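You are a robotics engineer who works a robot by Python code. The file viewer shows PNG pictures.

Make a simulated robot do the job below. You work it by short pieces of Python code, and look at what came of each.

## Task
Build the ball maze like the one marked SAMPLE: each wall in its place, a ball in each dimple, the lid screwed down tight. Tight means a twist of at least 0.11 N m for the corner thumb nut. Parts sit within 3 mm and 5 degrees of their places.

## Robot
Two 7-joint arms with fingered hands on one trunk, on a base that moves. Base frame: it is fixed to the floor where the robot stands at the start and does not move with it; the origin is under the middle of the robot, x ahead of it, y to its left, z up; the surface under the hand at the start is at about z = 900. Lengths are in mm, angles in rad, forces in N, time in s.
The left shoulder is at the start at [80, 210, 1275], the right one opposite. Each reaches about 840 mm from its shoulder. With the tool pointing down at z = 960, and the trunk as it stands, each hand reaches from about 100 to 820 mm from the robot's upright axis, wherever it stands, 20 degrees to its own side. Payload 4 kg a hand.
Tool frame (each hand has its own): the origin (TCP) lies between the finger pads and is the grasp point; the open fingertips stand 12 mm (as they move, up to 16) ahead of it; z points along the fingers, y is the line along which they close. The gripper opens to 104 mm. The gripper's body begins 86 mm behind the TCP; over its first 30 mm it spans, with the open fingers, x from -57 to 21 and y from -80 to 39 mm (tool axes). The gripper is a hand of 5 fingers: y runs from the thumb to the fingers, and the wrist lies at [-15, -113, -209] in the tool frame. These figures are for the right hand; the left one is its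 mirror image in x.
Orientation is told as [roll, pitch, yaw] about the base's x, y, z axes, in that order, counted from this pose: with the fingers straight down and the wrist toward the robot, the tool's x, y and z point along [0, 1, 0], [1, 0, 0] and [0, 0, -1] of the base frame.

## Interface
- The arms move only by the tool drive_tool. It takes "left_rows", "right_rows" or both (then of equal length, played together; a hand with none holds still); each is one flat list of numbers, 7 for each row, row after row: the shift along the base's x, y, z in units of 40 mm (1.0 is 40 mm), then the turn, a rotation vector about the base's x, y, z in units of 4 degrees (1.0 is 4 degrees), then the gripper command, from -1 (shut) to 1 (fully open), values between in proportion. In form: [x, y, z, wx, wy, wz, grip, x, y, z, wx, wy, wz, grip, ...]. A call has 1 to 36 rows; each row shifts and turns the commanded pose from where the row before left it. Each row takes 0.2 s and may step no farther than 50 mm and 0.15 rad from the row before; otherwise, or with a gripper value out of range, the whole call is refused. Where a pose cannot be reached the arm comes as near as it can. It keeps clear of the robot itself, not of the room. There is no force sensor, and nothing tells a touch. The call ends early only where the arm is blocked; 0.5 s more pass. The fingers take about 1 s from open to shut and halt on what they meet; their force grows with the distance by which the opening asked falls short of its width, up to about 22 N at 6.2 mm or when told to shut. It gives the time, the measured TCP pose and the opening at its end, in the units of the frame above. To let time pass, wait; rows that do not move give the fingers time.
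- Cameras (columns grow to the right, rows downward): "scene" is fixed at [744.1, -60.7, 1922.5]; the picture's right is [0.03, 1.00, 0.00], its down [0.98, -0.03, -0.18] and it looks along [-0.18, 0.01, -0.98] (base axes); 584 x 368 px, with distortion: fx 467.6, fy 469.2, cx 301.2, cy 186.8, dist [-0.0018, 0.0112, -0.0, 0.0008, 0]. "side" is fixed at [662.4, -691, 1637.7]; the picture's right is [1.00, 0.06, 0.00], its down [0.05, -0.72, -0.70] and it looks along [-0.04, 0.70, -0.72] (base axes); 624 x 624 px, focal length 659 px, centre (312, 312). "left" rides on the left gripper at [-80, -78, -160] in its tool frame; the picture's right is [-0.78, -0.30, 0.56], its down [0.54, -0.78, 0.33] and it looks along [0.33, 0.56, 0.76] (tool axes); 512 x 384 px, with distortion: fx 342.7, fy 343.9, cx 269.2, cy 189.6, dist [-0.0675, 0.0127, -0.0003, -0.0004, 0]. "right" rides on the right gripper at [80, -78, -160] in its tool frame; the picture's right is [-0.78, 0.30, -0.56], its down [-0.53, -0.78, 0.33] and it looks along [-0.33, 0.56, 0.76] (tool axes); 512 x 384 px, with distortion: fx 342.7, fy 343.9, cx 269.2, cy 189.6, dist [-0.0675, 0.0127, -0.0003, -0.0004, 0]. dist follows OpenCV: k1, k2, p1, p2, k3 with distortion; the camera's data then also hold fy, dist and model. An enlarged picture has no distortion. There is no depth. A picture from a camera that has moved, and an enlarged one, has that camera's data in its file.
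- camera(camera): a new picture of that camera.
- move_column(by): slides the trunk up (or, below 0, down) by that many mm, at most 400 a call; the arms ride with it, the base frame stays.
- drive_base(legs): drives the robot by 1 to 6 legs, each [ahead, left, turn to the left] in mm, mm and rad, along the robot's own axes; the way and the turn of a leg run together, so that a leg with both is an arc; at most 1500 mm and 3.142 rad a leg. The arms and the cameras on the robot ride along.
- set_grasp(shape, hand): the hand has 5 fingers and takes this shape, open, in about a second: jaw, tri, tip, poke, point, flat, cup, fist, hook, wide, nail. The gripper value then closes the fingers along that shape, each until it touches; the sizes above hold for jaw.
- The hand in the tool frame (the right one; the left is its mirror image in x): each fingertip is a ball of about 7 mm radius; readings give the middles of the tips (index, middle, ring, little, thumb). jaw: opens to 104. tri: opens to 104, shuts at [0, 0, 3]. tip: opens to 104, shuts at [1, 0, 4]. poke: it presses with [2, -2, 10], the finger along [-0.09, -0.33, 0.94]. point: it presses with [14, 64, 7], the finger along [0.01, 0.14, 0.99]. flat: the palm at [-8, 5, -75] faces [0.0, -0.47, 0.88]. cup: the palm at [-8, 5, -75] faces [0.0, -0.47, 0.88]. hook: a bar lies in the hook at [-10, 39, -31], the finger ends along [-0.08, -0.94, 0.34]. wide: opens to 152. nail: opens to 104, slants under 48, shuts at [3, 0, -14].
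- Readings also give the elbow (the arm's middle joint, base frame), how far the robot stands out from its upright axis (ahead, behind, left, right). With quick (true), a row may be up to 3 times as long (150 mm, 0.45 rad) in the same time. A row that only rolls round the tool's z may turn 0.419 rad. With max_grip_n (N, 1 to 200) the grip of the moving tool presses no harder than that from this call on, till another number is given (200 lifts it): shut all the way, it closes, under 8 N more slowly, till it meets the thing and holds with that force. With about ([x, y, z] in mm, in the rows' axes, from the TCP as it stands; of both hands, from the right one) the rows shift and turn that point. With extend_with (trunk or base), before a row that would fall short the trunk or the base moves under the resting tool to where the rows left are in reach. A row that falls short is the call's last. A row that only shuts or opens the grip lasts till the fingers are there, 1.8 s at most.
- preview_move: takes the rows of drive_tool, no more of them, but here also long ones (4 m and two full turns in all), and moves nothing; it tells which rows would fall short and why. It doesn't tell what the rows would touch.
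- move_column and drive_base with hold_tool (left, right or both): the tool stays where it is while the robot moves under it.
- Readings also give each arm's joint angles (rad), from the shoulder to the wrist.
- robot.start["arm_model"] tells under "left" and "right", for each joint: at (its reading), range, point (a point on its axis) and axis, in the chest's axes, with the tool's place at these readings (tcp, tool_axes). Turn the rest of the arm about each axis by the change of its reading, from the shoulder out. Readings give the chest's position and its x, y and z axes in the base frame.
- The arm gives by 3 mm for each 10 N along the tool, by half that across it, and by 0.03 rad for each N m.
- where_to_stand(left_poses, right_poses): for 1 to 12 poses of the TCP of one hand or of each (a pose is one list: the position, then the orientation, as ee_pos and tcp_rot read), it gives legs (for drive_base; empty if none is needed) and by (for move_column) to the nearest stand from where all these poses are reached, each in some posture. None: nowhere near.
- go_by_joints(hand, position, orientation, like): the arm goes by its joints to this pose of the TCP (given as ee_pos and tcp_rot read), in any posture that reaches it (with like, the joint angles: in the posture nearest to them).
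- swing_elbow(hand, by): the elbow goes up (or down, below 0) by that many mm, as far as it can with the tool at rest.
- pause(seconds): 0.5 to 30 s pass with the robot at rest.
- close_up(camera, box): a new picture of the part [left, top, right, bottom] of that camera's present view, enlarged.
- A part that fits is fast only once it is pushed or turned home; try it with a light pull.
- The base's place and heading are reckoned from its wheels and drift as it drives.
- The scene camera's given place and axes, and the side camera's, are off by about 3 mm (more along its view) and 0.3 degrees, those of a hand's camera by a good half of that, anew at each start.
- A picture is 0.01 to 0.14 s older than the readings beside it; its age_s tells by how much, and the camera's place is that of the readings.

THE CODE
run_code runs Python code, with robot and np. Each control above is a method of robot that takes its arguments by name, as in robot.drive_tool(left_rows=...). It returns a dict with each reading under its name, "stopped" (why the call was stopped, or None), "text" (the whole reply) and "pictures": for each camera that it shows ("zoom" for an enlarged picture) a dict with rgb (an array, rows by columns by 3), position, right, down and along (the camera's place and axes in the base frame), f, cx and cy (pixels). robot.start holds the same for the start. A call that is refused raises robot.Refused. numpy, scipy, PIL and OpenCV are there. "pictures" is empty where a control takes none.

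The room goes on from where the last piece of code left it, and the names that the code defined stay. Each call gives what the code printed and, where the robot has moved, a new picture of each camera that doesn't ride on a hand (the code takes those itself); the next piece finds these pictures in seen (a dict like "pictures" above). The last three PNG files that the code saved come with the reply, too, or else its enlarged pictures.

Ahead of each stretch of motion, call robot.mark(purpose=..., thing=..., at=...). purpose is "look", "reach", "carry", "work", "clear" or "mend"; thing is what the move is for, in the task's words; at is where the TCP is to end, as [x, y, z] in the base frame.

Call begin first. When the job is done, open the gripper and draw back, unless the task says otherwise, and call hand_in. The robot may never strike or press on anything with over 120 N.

Request:
begin()

```text
The code runs in /workdir/runs/start0.
time: 0.0
left_ee_pos: [492.6, 142.1, 1134.6]
left_tcp_rot: [0.0, 0.001, -0.001]
left_grip_width: 103.6
left_shape: jaw
left_fingertips: [[-5.8, 57.8, 3.0], [11.2, 59.4, 4.0], [27.5, 60.4, -0.3], [42.7, 57.7, -19.2], [0.3, -58.8, 1.8]]
left_joint angles: [-0.59, 0.915, 0.503, 1.93, -0.522, -2.011, -0.281]
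left_elbow: [261.6, 79.1, 1080.2]
right_ee_pos: [518.8, -279.7, 1131.9]
right_tcp_rot: [0.0, 0.002, -0.001]
right_grip_width: 103.5
right_shape: jaw
right_fingertips: [[5.4, 57.6, 2.5], [-10.8, 59.0, 4.3], [-27.9, 59.5, -0.7], [-43.5, 57.1, -19.4], [-0.3, -58.7, 2.0]]
right_joint angles: [0.536, 0.911, -0.353, 1.805, 0.445, -1.97, 0.105]
right_elbow: [270.9, -328.5, 1077.4]
trunk travel left (down, up): [-650.0, 190.0]
robot x, y, heading: [1.4, 0.2, 0.0]
stands out: [596.0, 270.0, 299.0, 393.0]
chest position: [3.4, -0.9, 1274.1]
chest axes: [[1.0, 0.0, -0.0027], [0.0, 1.0, 0.0008], [0.0027, -0.0008, 1.0]]
at 0 s; pictures: scene, side
```

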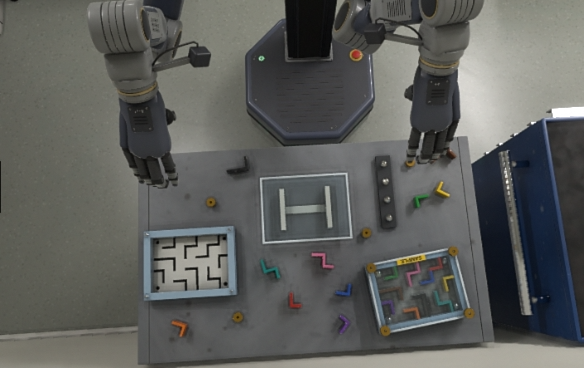

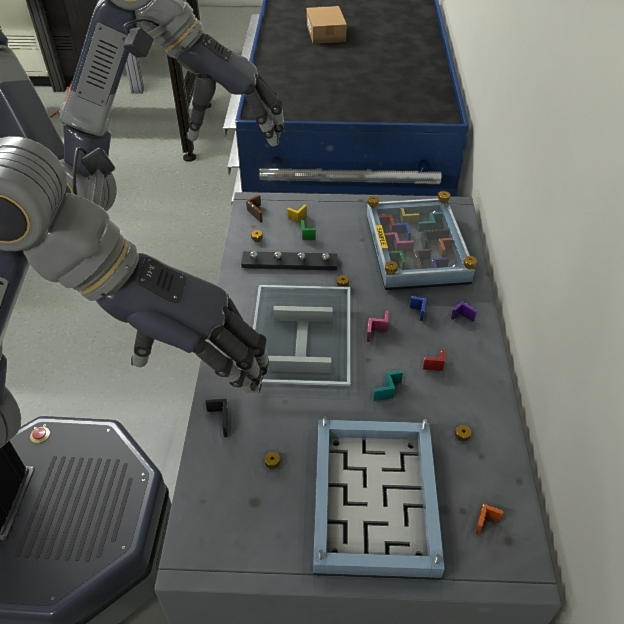

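```python
from PIL import Image
import json
print(robot.start.keys())
print(robot.start['text'][:3000])
def save(p,name,scale=1):
    im=Image.fromarray(p['rgb'])
    if scale!=1: im=im.resize((int(im.width*scale),int(im.height*scale)),Image.LANCZOS)
    im.save(name)
Z={}
def zoom(cam,box,name):
    r=robot.close_up(camera=cam,box=box)
    p=r['pictures']['zoom']; Z[name]=p; save(p,name+'.png'); 
    print(name,p['rgb'].shape,{k:v for k,v in p.items() if k!='rgb'})
    return p
zoom('scene',[355,235,485,345],'s_sample')
zoom('scene',[130,210,260,320],'s_tray')
zoom('side',[350,180,490,300],'d_sample')
```

```text
dict_keys(['stopped', 'text', 'time', 'left_ee_pos', 'left_tcp_rot', 'left_grip_width', 'left_shape', 'left_fingertips', 'left_joint angles', 'left_elbow', 'right_ee_pos', 'right_tcp_rot', 'right_grip_width', 'right_shape', 'right_fingertips', 'right_joint angles', 'right_elbow', 'trunk travel left (down, up)', 'robot x, y, heading', 'stands out', 'chest position', 'chest axes', 'pictures', 'arm_model'])
time: 0.0
left_ee_pos: [492.6, 142.1, 1134.6]
left_tcp_rot: [0.0, 0.001, -0.001]
left_grip_width: 103.6
left_shape: jaw
left_fingertips: [[-5.8, 57.8, 3.0], [11.2, 59.4, 4.0], [27.5, 60.4, -0.3], [42.7, 57.7, -19.2], [0.3, -58.8, 1.8]]
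left_joint angles: [-0.59, 0.915, 0.503, 1.93, -0.522, -2.011, -0.281]
left_elbow: [261.6, 79.1, 1080.2]
right_ee_pos: [518.8, -279.7, 1131.9]
right_tcp_rot: [0.0, 0.002, -0.001]
right_grip_width: 103.5
right_shape: jaw
right_fingertips: [[5.4, 57.6, 2.5], [-10.8, 59.0, 4.3], [-27.9, 59.5, -0.7], [-43.5, 57.1, -19.4], [-0.3, -58.7, 2.0]]
right_joint angles: [0.536, 0.911, -0.353, 1.805, 0.445, -1.97, 0.105]
right_elbow: [270.9, -328.5, 1077.4]
trunk travel left (down, up): [-650.0, 190.0]
robot x, y, heading: [1.4, 0.2, 0.0]
stands out: [596.0, 270.0, 299.0, 393.0]
chest position: [3.4, -0.9, 1274.1]
chest axes: [[1.0, 0.0, -0.0027], [0.0, 1.0, 0.0008], [0.0027, -0.0008, 1.0]]
s_sample (372, 584, 3) {'position': array([ 744.1,  -60.7, 1922.5]), 'right': array([0.0324, 0.9995, 0.    ]), 'down': array([ 0.9829, -0.0319, -0.1814]), 'along': array([-0.1813,  0.0059, -0.9834]), 'f': 1588.3, 'cx': -111.1, 'cy': -163.2, 'age_s': 0.089}
s_tray (372, 584, 3) {'position': array([ 744.1,  -60.7, 1922.5]), 'right': array([0.0324, 0.9995, 0.    ]), 'down': array([ 0.9829, -0.0319, -0.1814]), 'along': array([-0.1813,  0.0059, -0.9834]), 'f': 1587.1, 'cx': 652.6, 'cy': -78.5, 'age_s': 0.089}
d_sample (624, 624, 3) {'position': array([ 662.4, -691. , 1637.7]), 'right': array([0.9979, 0.0643, 0.    ]), 'down': array([ 0.0461, -0.7159, -0.6966]), 'along': array([-0.0448,  0.6952, -0.7174]), 'f': 2936.2, 'cx': -169.4, 'cy': 632.9, 'age_s': 0.092}
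at 0 s; pictures: s_sample.png, s_tray.png, d_sample.png
```

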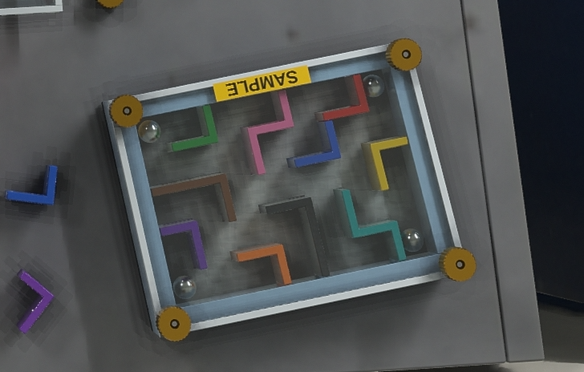

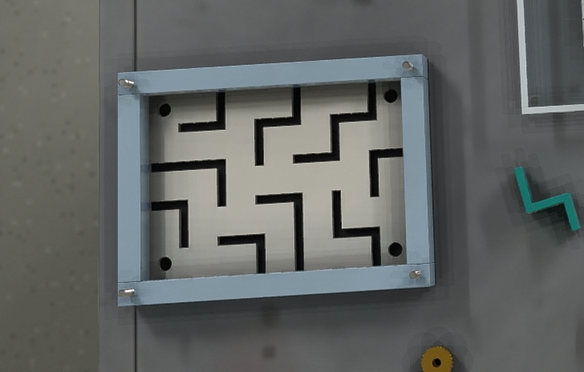

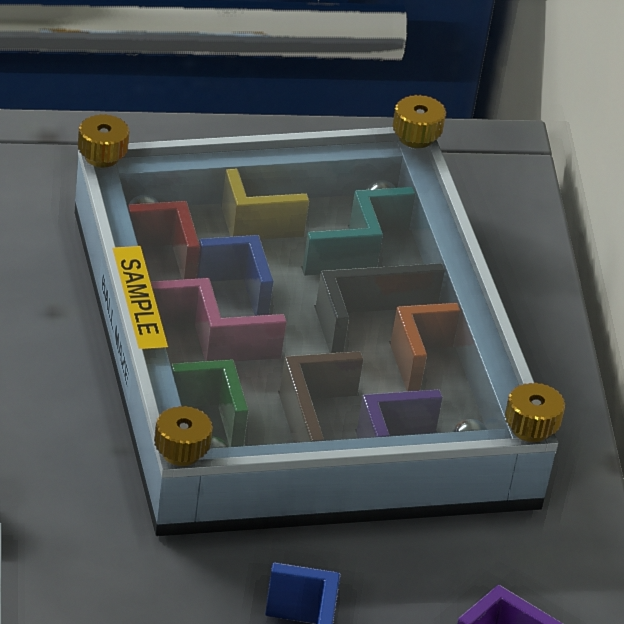

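```python
zoom('side',[300,400,470,590],'d_tray')
zoom('side',[225,185,365,305],'d_left')
zoom('side',[235,270,375,410],'d_lid')
```

```text
d_tray (624, 624, 3) {'position': array([ 662.4, -691. , 1637.7]), 'right': array([0.9979, 0.0643, 0.    ]), 'down': array([ 0.0461, -0.7159, -0.6966]), 'along': array([-0.0448,  0.6952, -0.7174]), 'f': 2163.5, 'cx': 72.3, 'cy': -289.0, 'age_s': 0.092}
d_left (624, 624, 3) {'position': array([ 662.4, -691. , 1637.7]), 'right': array([0.9979, 0.0643, 0.    ]), 'down': array([ 0.0461, -0.7159, -0.6966]), 'along': array([-0.0448,  0.6952, -0.7174]), 'f': 2936.2, 'cx': 387.8, 'cy': 610.6, 'age_s': 0.092}
d_lid (624, 624, 3) {'position': array([ 662.4, -691. , 1637.7]), 'right': array([0.9979, 0.0643, 0.    ]), 'down': array([ 0.0461, -0.7159, -0.6966]), 'along': array([-0.0448,  0.6952, -0.7174]), 'f': 2936.2, 'cx': 343.2, 'cy': 187.2, 'age_s': 0.092}
at 0 s; pictures: d_tray.png, d_left.png, d_lid.png
```

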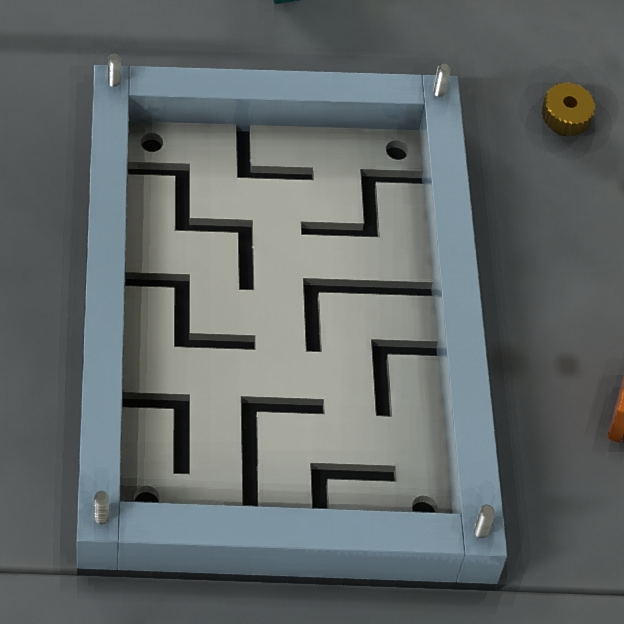

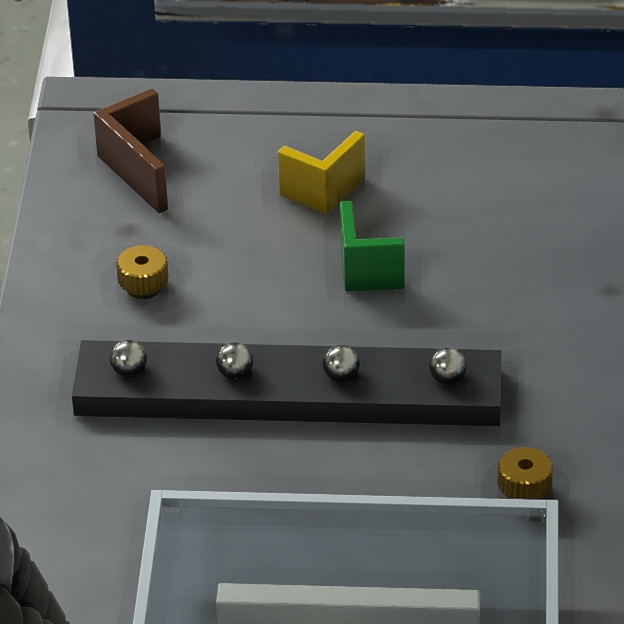

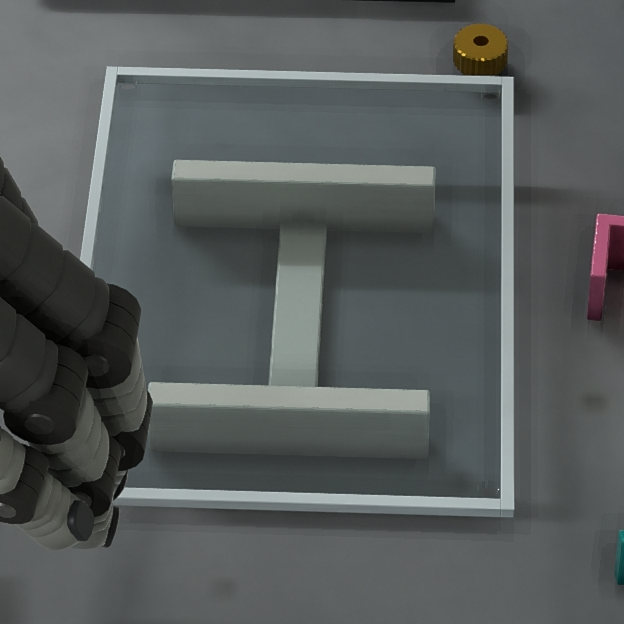

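```python
zoom('side',[355,280,495,420],'d_mid')
zoom('scene',[245,240,375,345],'s_mid')
zoom('scene',[345,140,475,250],'s_left')
```

```text
d_mid (624, 624, 3) {'position': array([ 662.4, -691. , 1637.7]), 'right': array([0.9979, 0.0643, 0.    ]), 'down': array([ 0.0461, -0.7159, -0.6966]), 'along': array([-0.0448,  0.6952, -0.7174]), 'f': 2936.2, 'cx': -191.7, 'cy': 142.6, 'age_s': 0.092}
s_mid (372, 584, 3) {'position': array([ 744.1,  -60.7, 1922.5]), 'right': array([0.0324, 0.9995, 0.    ]), 'down': array([ 0.9829, -0.0319, -0.1814]), 'along': array([-0.1813,  0.0059, -0.9834]), 'f': 1662.3, 'cx': 260.9, 'cy': -188.5, 'age_s': 0.089}
s_left (372, 584, 3) {'position': array([ 744.1,  -60.7, 1922.5]), 'right': array([0.0324, 0.9995, 0.    ]), 'down': array([ 0.9829, -0.0319, -0.1814]), 'along': array([-0.1813,  0.0059, -0.9834]), 'f': 1588.3, 'cx': -77.4, 'cy': 158.2, 'age_s': 0.089}
at 0 s; pictures: d_mid.png, s_mid.png, s_left.png
```

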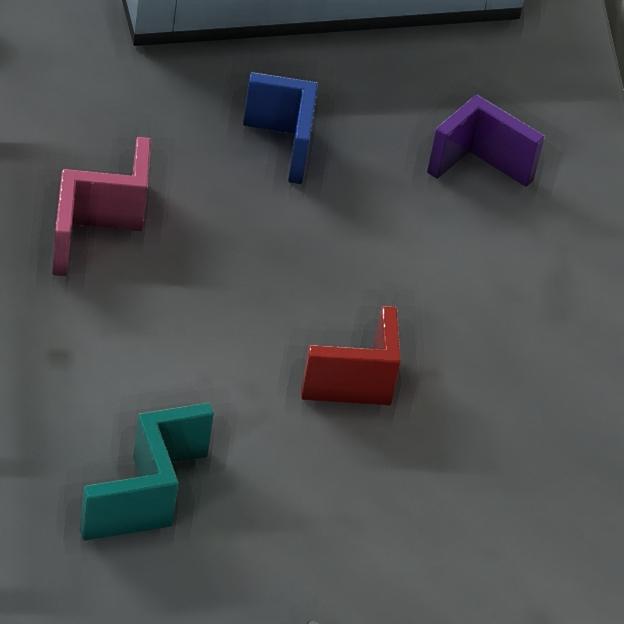

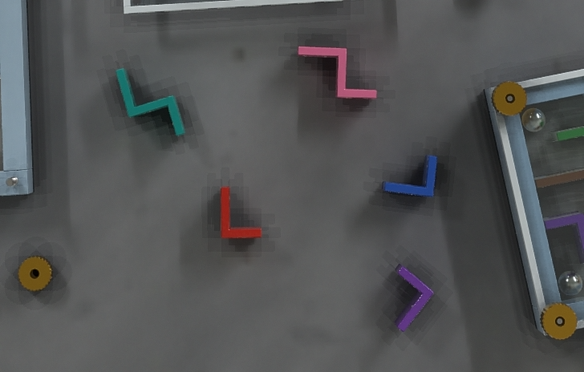

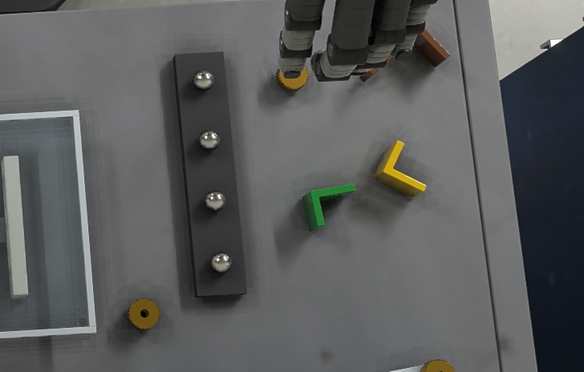

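```python
zoom('side',[180,380,300,490],'d_near')
zoom('scene',[190,140,370,255],'s_lid')
zoom('side',[420,410,530,545],'d_far')
print(json.dumps(robot.start['arm_model'],default=str))
```

```text
d_near (624, 624, 3) {'position': array([ 662.4, -691. , 1637.7]), 'right': array([0.9979, 0.0643, 0.    ]), 'down': array([ 0.0461, -0.7159, -0.6966]), 'along': array([-0.0448,  0.6952, -0.7174]), 'f': 3425.6, 'cx': 686.4, 'cy': -327.6, 'age_s': 0.092}
s_lid (372, 584, 3) {'position': array([ 744.1,  -60.7, 1922.5]), 'right': array([0.0324, 0.9995, 0.    ]), 'down': array([ 0.9829, -0.0319, -0.1814]), 'along': array([-0.1813,  0.0059, -0.9834]), 'f': 1516.9, 'cx': 360.8, 'cy': 151.5, 'age_s': 0.089}
d_far (624, 624, 3) {'position': array([ 662.4, -691. , 1637.7]), 'right': array([0.9979, 0.0643, 0.    ]), 'down': array([ 0.0461, -0.7159, -0.6966]), 'along': array([-0.0448,  0.6952, -0.7174]), 'f': 3044.9, 'cx': -441.4, 'cy': -453.0, 'age_s': 0.092}
{"left": {"at": [-0.59062, 0.91455, 0.50318, 1.92999, -0.52273, -2.01149, -0.2817], "range": [[-1.8675, 1.8675], [-1.15192, 2.16421], [-2.56563, 2.56563], [0.03491, 2.56563], [-2.86234, 2.86234], [-2.00713, 2.00713], [-3.00197, 3.00197]], "point": [[76.3, 211.1, 70.1], [76.5, 211.0, 0.1], [135.9, 171.3, -54.6], [260.2, 76.5, -196.2], [284.5, 108.2, -106.6], [372.9, 159.6, 69.9], [415.3, 159.6, 14.1]], "axis": [[-0.0027, 0.0008, 1.0], [-0.5568, -0.8306, -0.0009], [-0.6597, 0.4417, 0.608], [-0.2444, -0.8912, 0.3821], [-0.4335, -0.2521, -0.8652], [0.2212, -0.9605, 0.169], [-0.6053, 0.0007, 0.796]], "slides": [false, false, false, false, false, false, false], "tcp": [487.3, 144.4, -138.9], "tool_axes": [[0.0, 1.0, -0.0008], [1.0, 0.0, 0.0043], [0.0043, -0.0008, -1.0]]}, "right": {"at": [0.53494, 0.91089, -0.35186, 1.80432, 0.44471, -1.97117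, 0.10507], "range": [[-1.8675, 1.8675], [-1.15192, 2.16421], [-2.56563, 2.56563], [0.03491, 2.56563], [-2.86234, 2.86234], [-2.00713, 2.00713], [-3.00197, 3.00197]], "point": [[76.3, -208.9, 70.5], [76.5, -209.0, 0.5], [137.8, -245.3, -54.5], [267.5, -330.0, -197.6], [298.5, -312.9, -106.2], [399.1, -293.1, 70.2], [441.5, -293.2, 14.5]], "axis": [[0.0027, -0.0008, -1.0], [-0.5098, -0.8603, -0.0007], [0.6813, -0.4033, -0.6108], [-0.2975, -0.9151, 0.2722], [0.493, 0.0969, 0.8646], [0.0832, -0.9945, 0.0641], [0.6054, -0.0007, -0.7959]], "slides": [false, false, false, false, false, false, false], "tcp": [513.5, -278.3, -138.5], "tool_axes": [[0.0003, 1.0, -0.0006], [1.0, -0.0003, 0.0045], [0.0045, -0.0006, -1.0]]}}
at 0 s; pictures: d_near.png, s_lid.png, d_far.png
```

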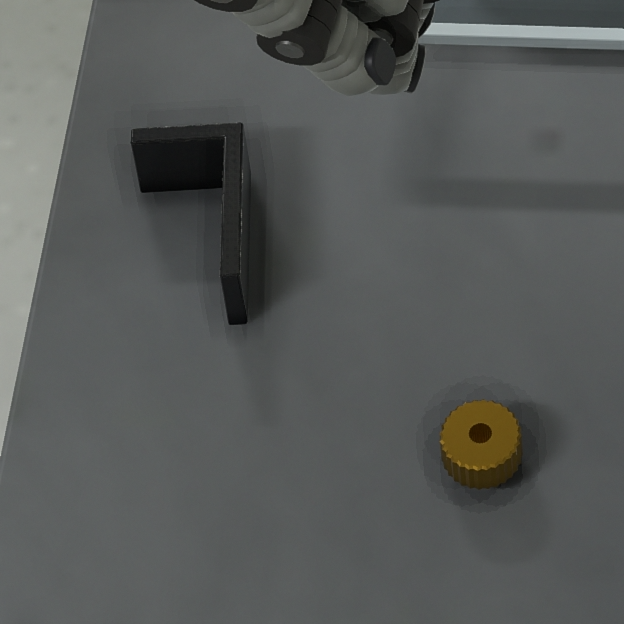

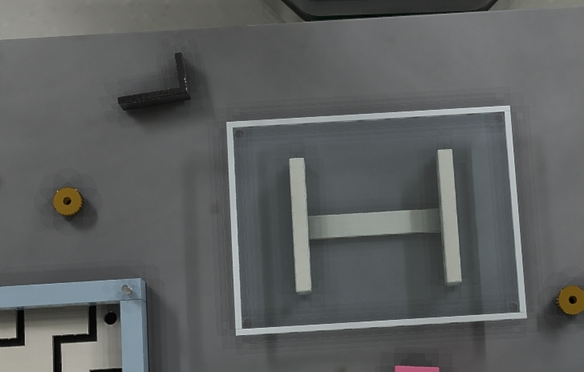

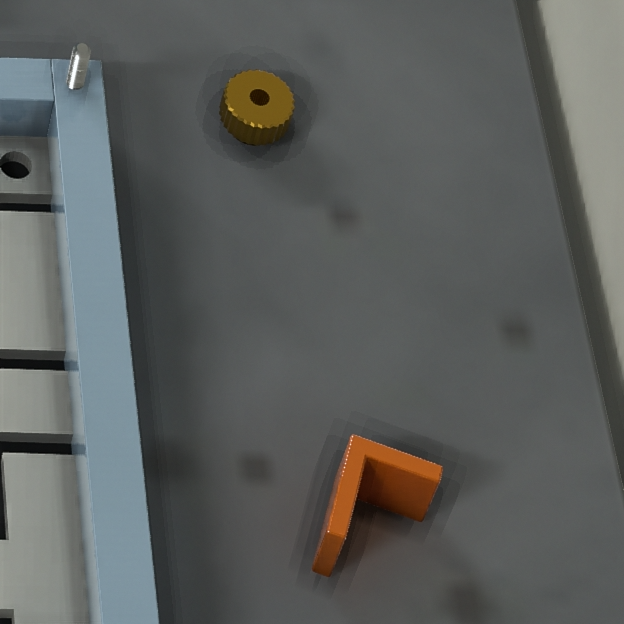

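```python
import time, cv2
from scipy.optimize import least_squares
from scipy.spatial.transform import Rotation as Rot
np.set_printoptions(precision=2,suppress=True,linewidth=160)
print({k:v for k,v in robot.start['pictures']['scene'].items() if k!='rgb'})
def mosaic(cam,box,S=6):
    # returns a virtual pinhole picture at S times
    W,H={'scene':(584,368),'side':(624,624),'left':(512,384),'right':(512,384)}[cam]
    bw,bh=W/S,H/S
    tiles=[]
    nx=int(np.ceil((box[2]-box[0]-8)/(bw-8))); ny=int(np.ceil((box[3]-box[1]-8)/(bh-8)))
    xs=np.linspace(box[0],box[2]-bw,max(nx,1)); ys=np.linspace(box[1],box[3]-bh,max(ny,1))
    for y in ys:
        for x in xs:
            b=[int(round(x)),int(round(y)),int(round(x))+int(bw),int(round(y))+int(bh)]
            tiles.append(robot.close_up(camera=cam,box=b)['pictures']['zoom'])
    f=np.mean([t['f'] for t in tiles])
    x0=min(-t['cx']/t['f']*f for t in tiles); y0=min(-t['cy']/t['f']*f for t in tiles)
    x1=max((t['rgb'].shape[1]-t['cx'])/t['f']*f for t in tiles); y1=max((t['rgb'].shape[0]-t['cy'])/t['f']*f for t in tiles)
    w,h=int(x1-x0),int(y1-y0); cx,cy=-x0,-y0
    acc=np.zeros((h,w,3),np.float32); wt=np.zeros((h,w),np.float32)
    for t in tiles:
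        s=f/t['f']; M=np.array([[s,0,cx-s*t['cx']],[0,s,cy-s*t['cy']]])
        hh,ww=t['rgb'].shape[:2]
        m=np.minimum.outer(np.minimum(np.arange(hh),np.arange(hh)[::-1]),np.minimum(np.arange(ww),np.arange(ww)[::-1])).astype(np.float32)
        m=np.clip(m-1,0,None)**2
        a=cv2.warpAffine(t['rgb'].astype(np.float32),M,(w,h),flags=cv2.INTER_CUBIC,borderMode=cv2.BORDER_REPLICATE); mm=cv2.warpAffine(m,M,(w,h))
        acc+=a*mm[...,None]; wt+=mm
    out=dict(tiles[0]); out.update(rgb=np.clip(acc/np.maximum(wt,1e-6)[...,None],0,255).astype(np.uint8),f=f,cx=cx,cy=cy)
    return out
t=time.time()
MS=mosaic('scene',[130,130,500,368]); print(time.time()-t, MS['rgb'].shape)
MD=mosaic('side',[150,180,570,600]); print(time.time()-t, MD['rgb'].shape)
save(MS,'MS.png'); save(MD,'MD.png')
```

```text
{'position': array([ 744.1,  -60.7, 1922.5]), 'right': array([0.03, 1.  , 0.  ]), 'down': array([ 0.98, -0.03, -0.18]), 'along': array([-0.18,  0.01, -0.98]), 'f': 467.6, 'cx': 301.2, 'cy': 186.8, 'fy': 469.2, 'dist': array([-0.  ,  0.01, -0.  ,  0.  ,  0.  ]), 'model': 'radial', 'age_s': 0.089}
24.74509620666504 (1434, 2227, 3)
57.97668218612671 (2520, 2520, 3)
at 0 s; pictures: none, as the robot has not moved
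```

View /workdir/runs/start0/MS.png

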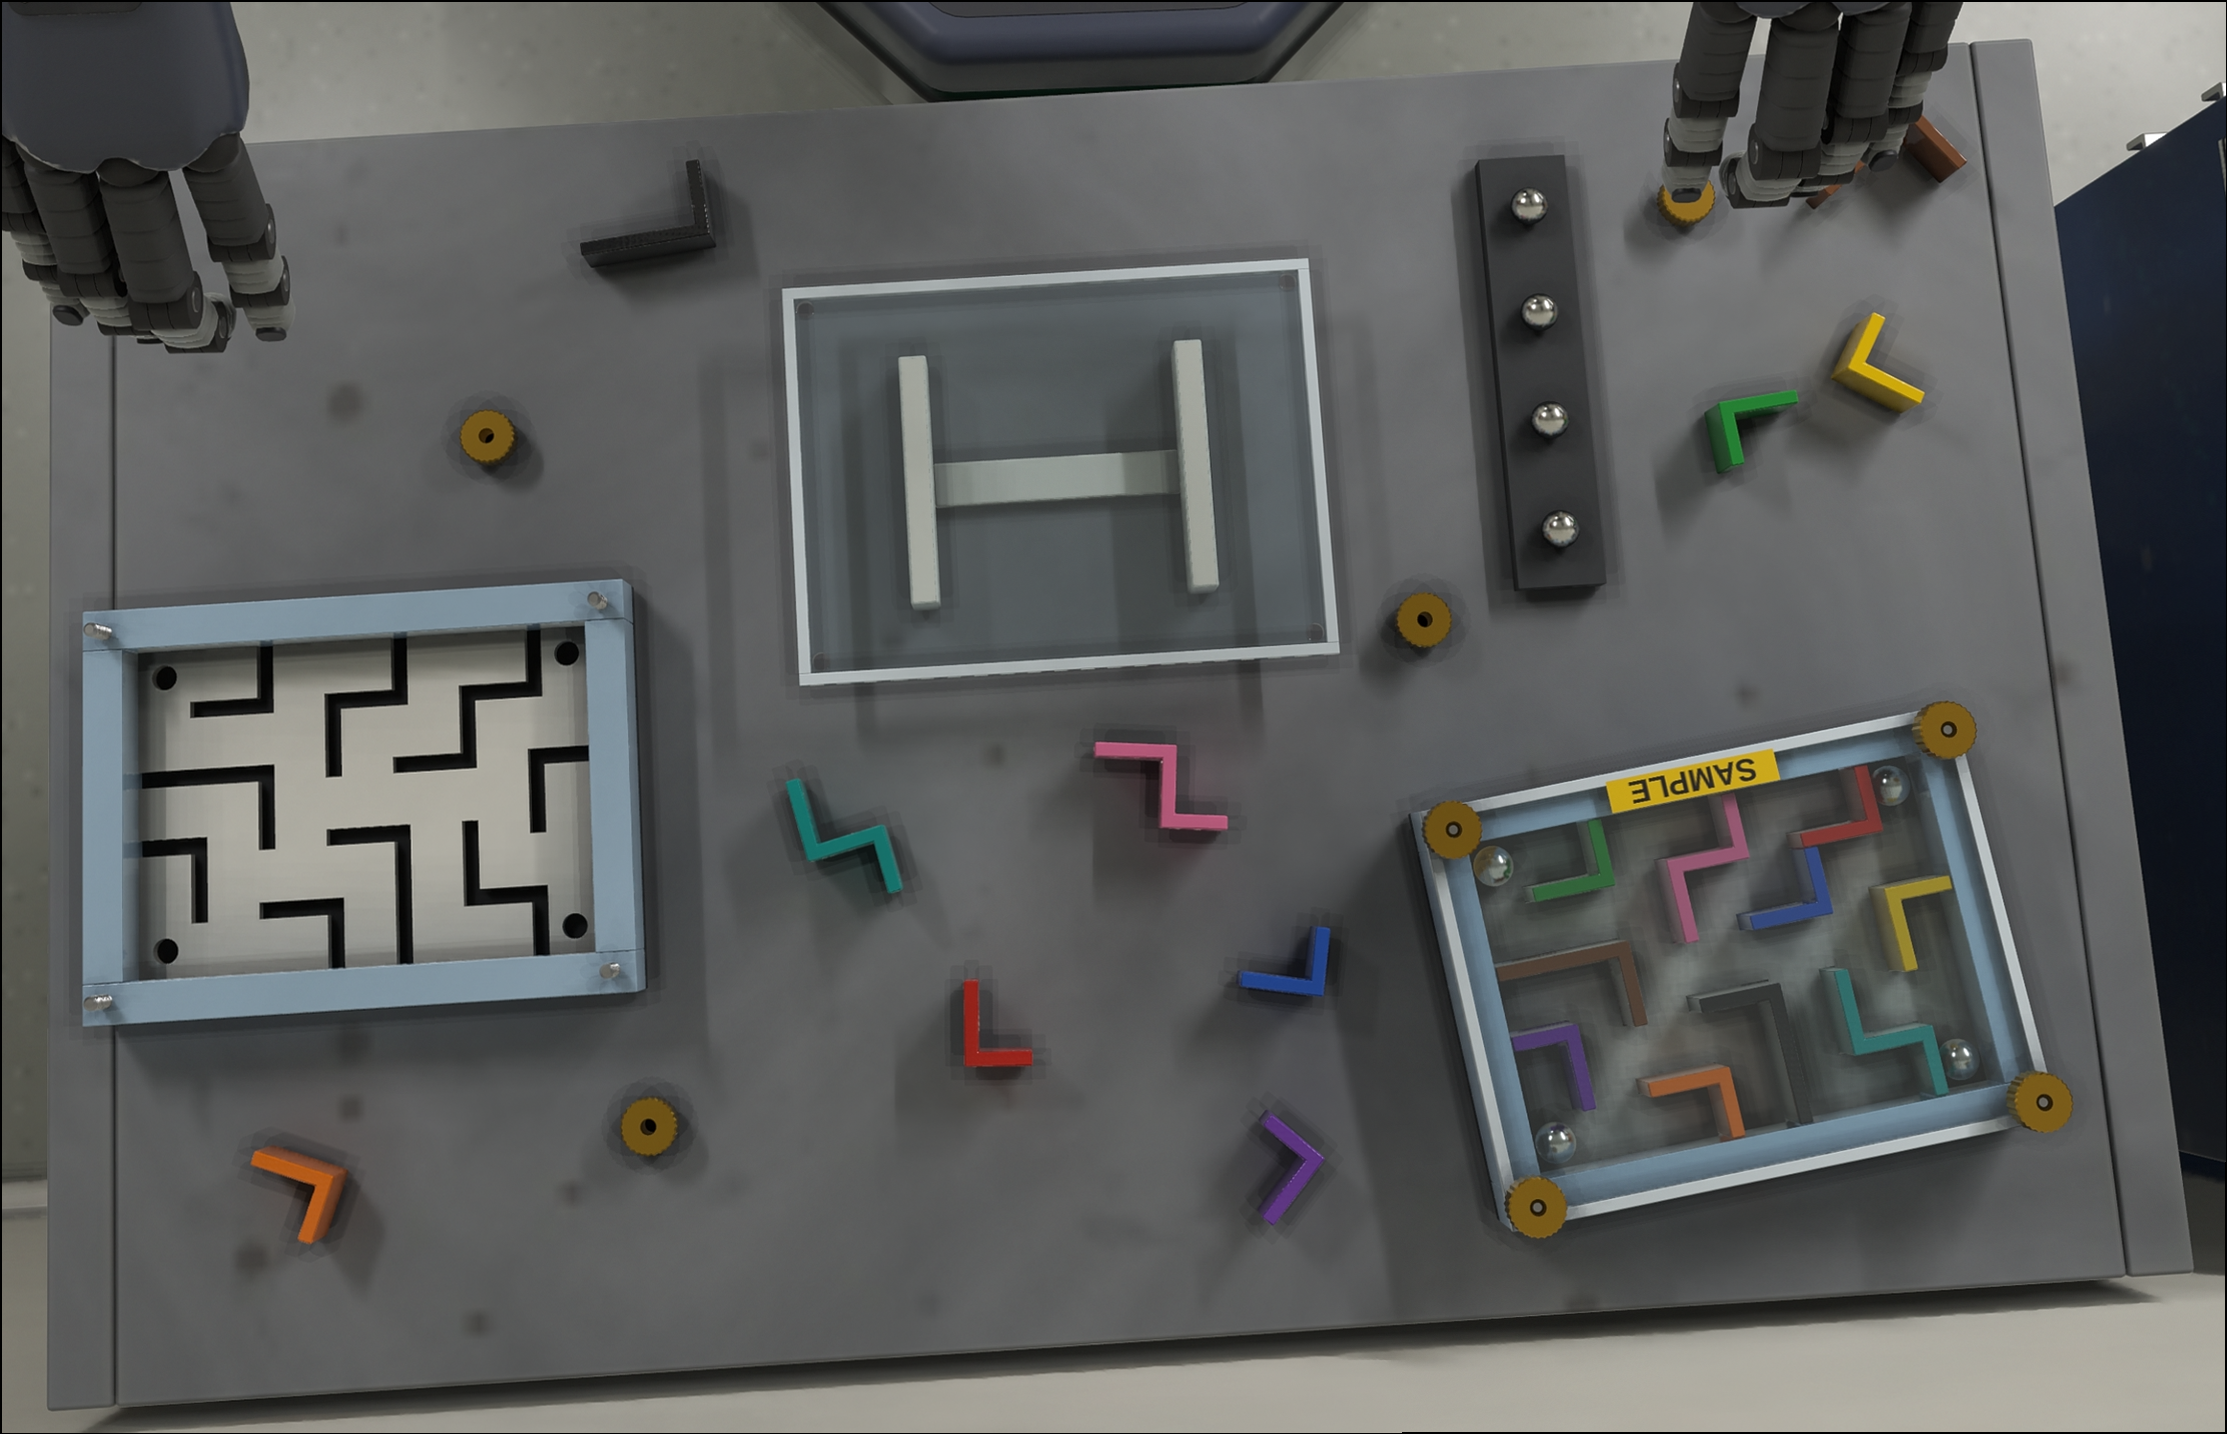

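View /workdir/runs/start0/MD.png

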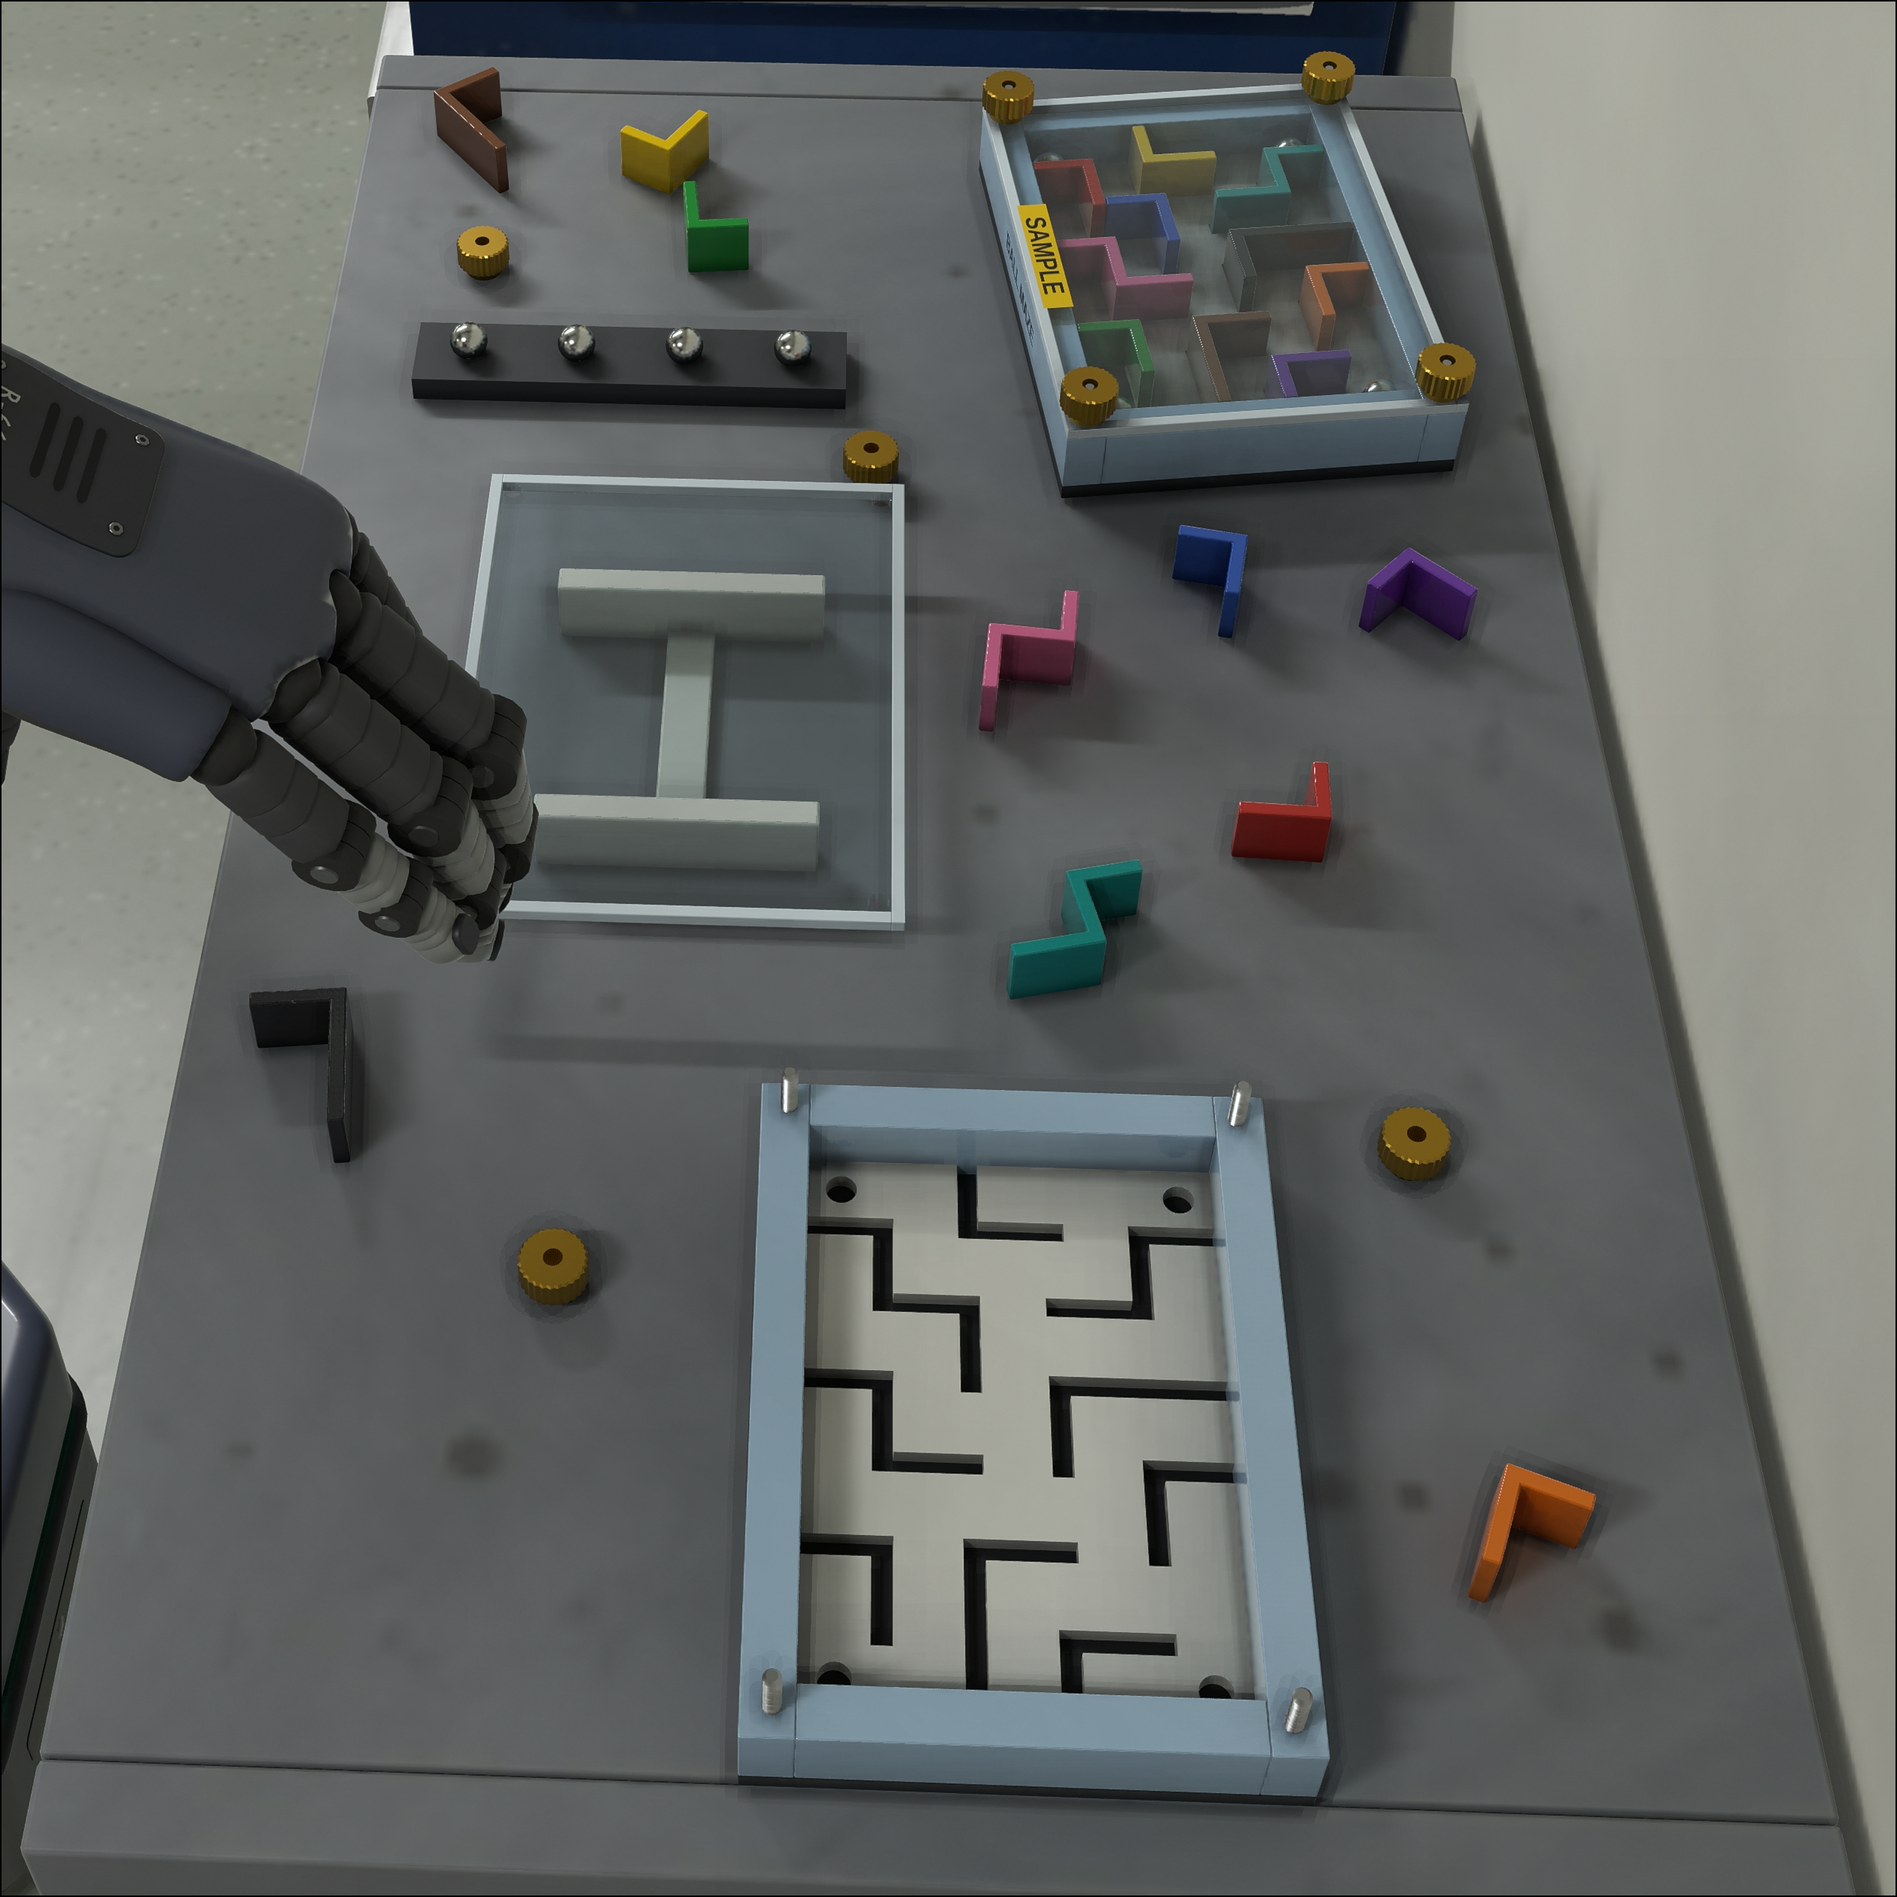

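```python
rL=robot.camera(camera='left'); rR=robot.camera(camera='right')
pL=rL['pictures']['left']; pR=rR['pictures']['right']
print({k:v for k,v in pR.items() if k!='rgb'})
print(rR['text'])
save(pL,'L.png',2); save(pR,'R.png',2)
```

```text
{'position': array([ 442.3, -199.3, 1292.8]), 'right': array([ 0.3 , -0.78,  0.56]), 'down': array([-0.78, -0.53, -0.33]), 'along': array([ 0.56, -0.33, -0.76]), 'f': 342.7, 'cx': 269.2, 'cy': 189.6, 'fy': 343.9, 'dist': array([-0.07,  0.01, -0.  , -0.  ,  0.  ]), 'model': 'radial', 'age_s': 0.036}
taken
at 0 s; pictures: L.png, R.png
```

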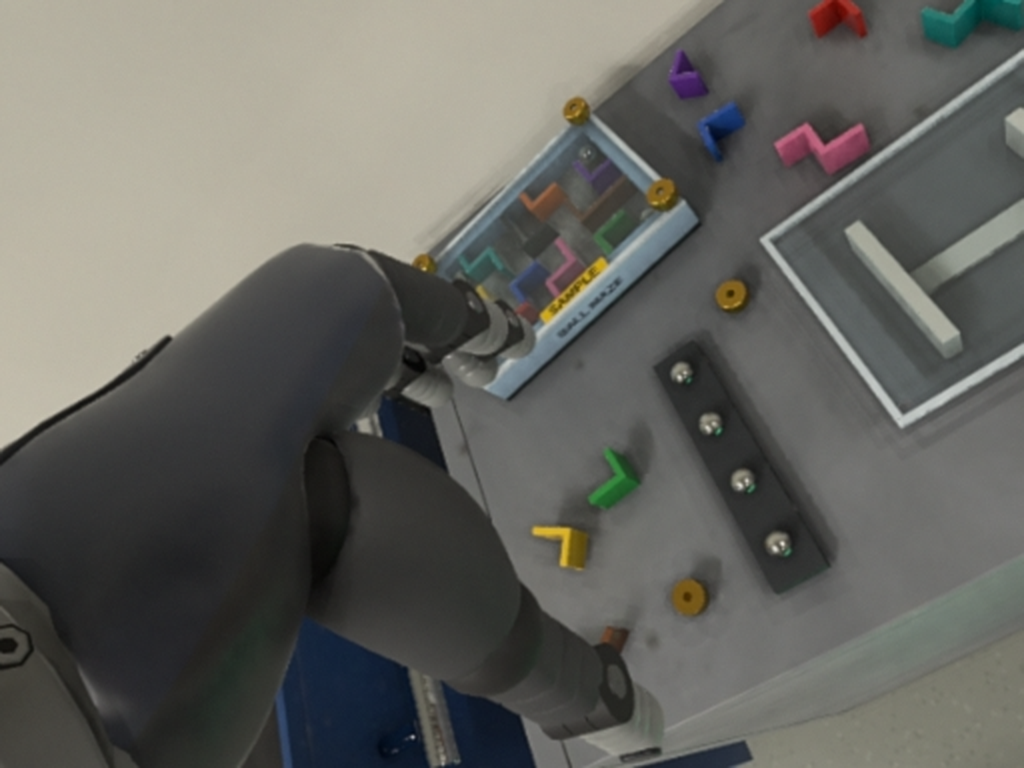

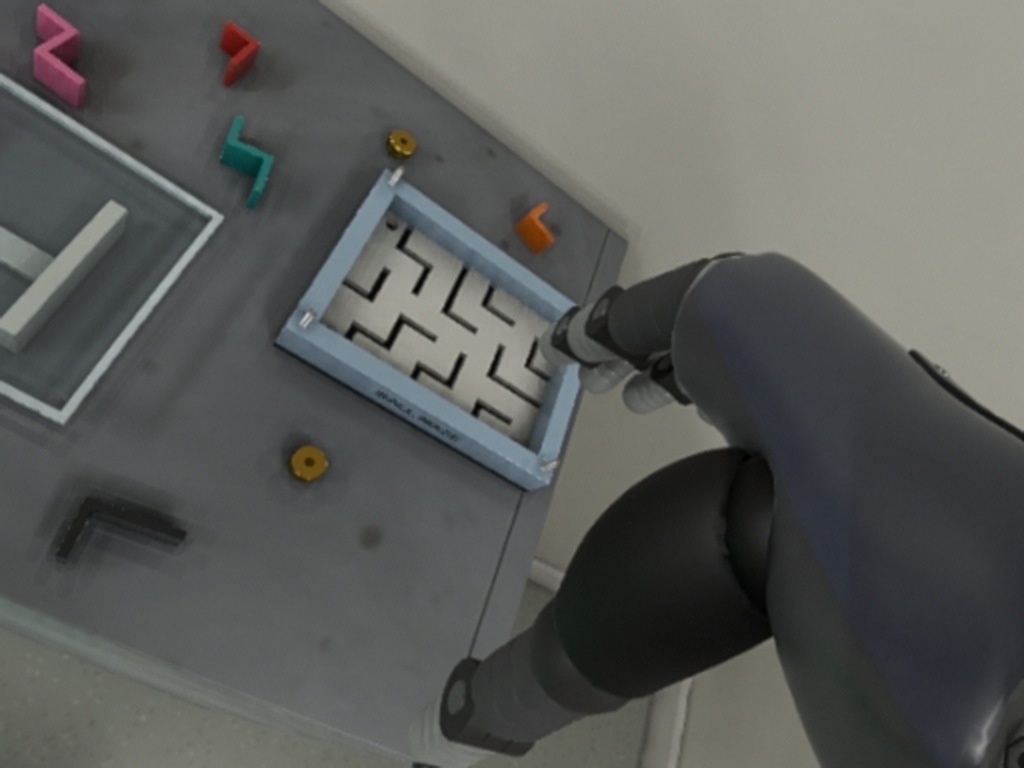

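```python
ML0=mosaic('left',[190,0,512,330],S=4); MR0=mosaic('right',[0,0,330,310],S=4)
print(ML0['rgb'].shape,MR0['rgb'].shape,{k:v for k,v in MR0.items() if k!='rgb'})
save(ML0,'ML0.png'); save(MR0,'MR0.png')
```

```text
(1330, 1298, 3) (1253, 1330, 3) {'position': array([ 442.3, -199.3, 1292.8]), 'right': array([ 0.3 , -0.78,  0.56]), 'down': array([-0.78, -0.53, -0.33]), 'along': array([ 0.56, -0.33, -0.76]), 'f': np.float64(1311.1833333333334), 'cx': np.float64(1089.0097218866606), 'cy': np.float64(766.2032911868138), 'age_s': 0.036}
at 0 s; pictures: ML0.png, MR0.png
```

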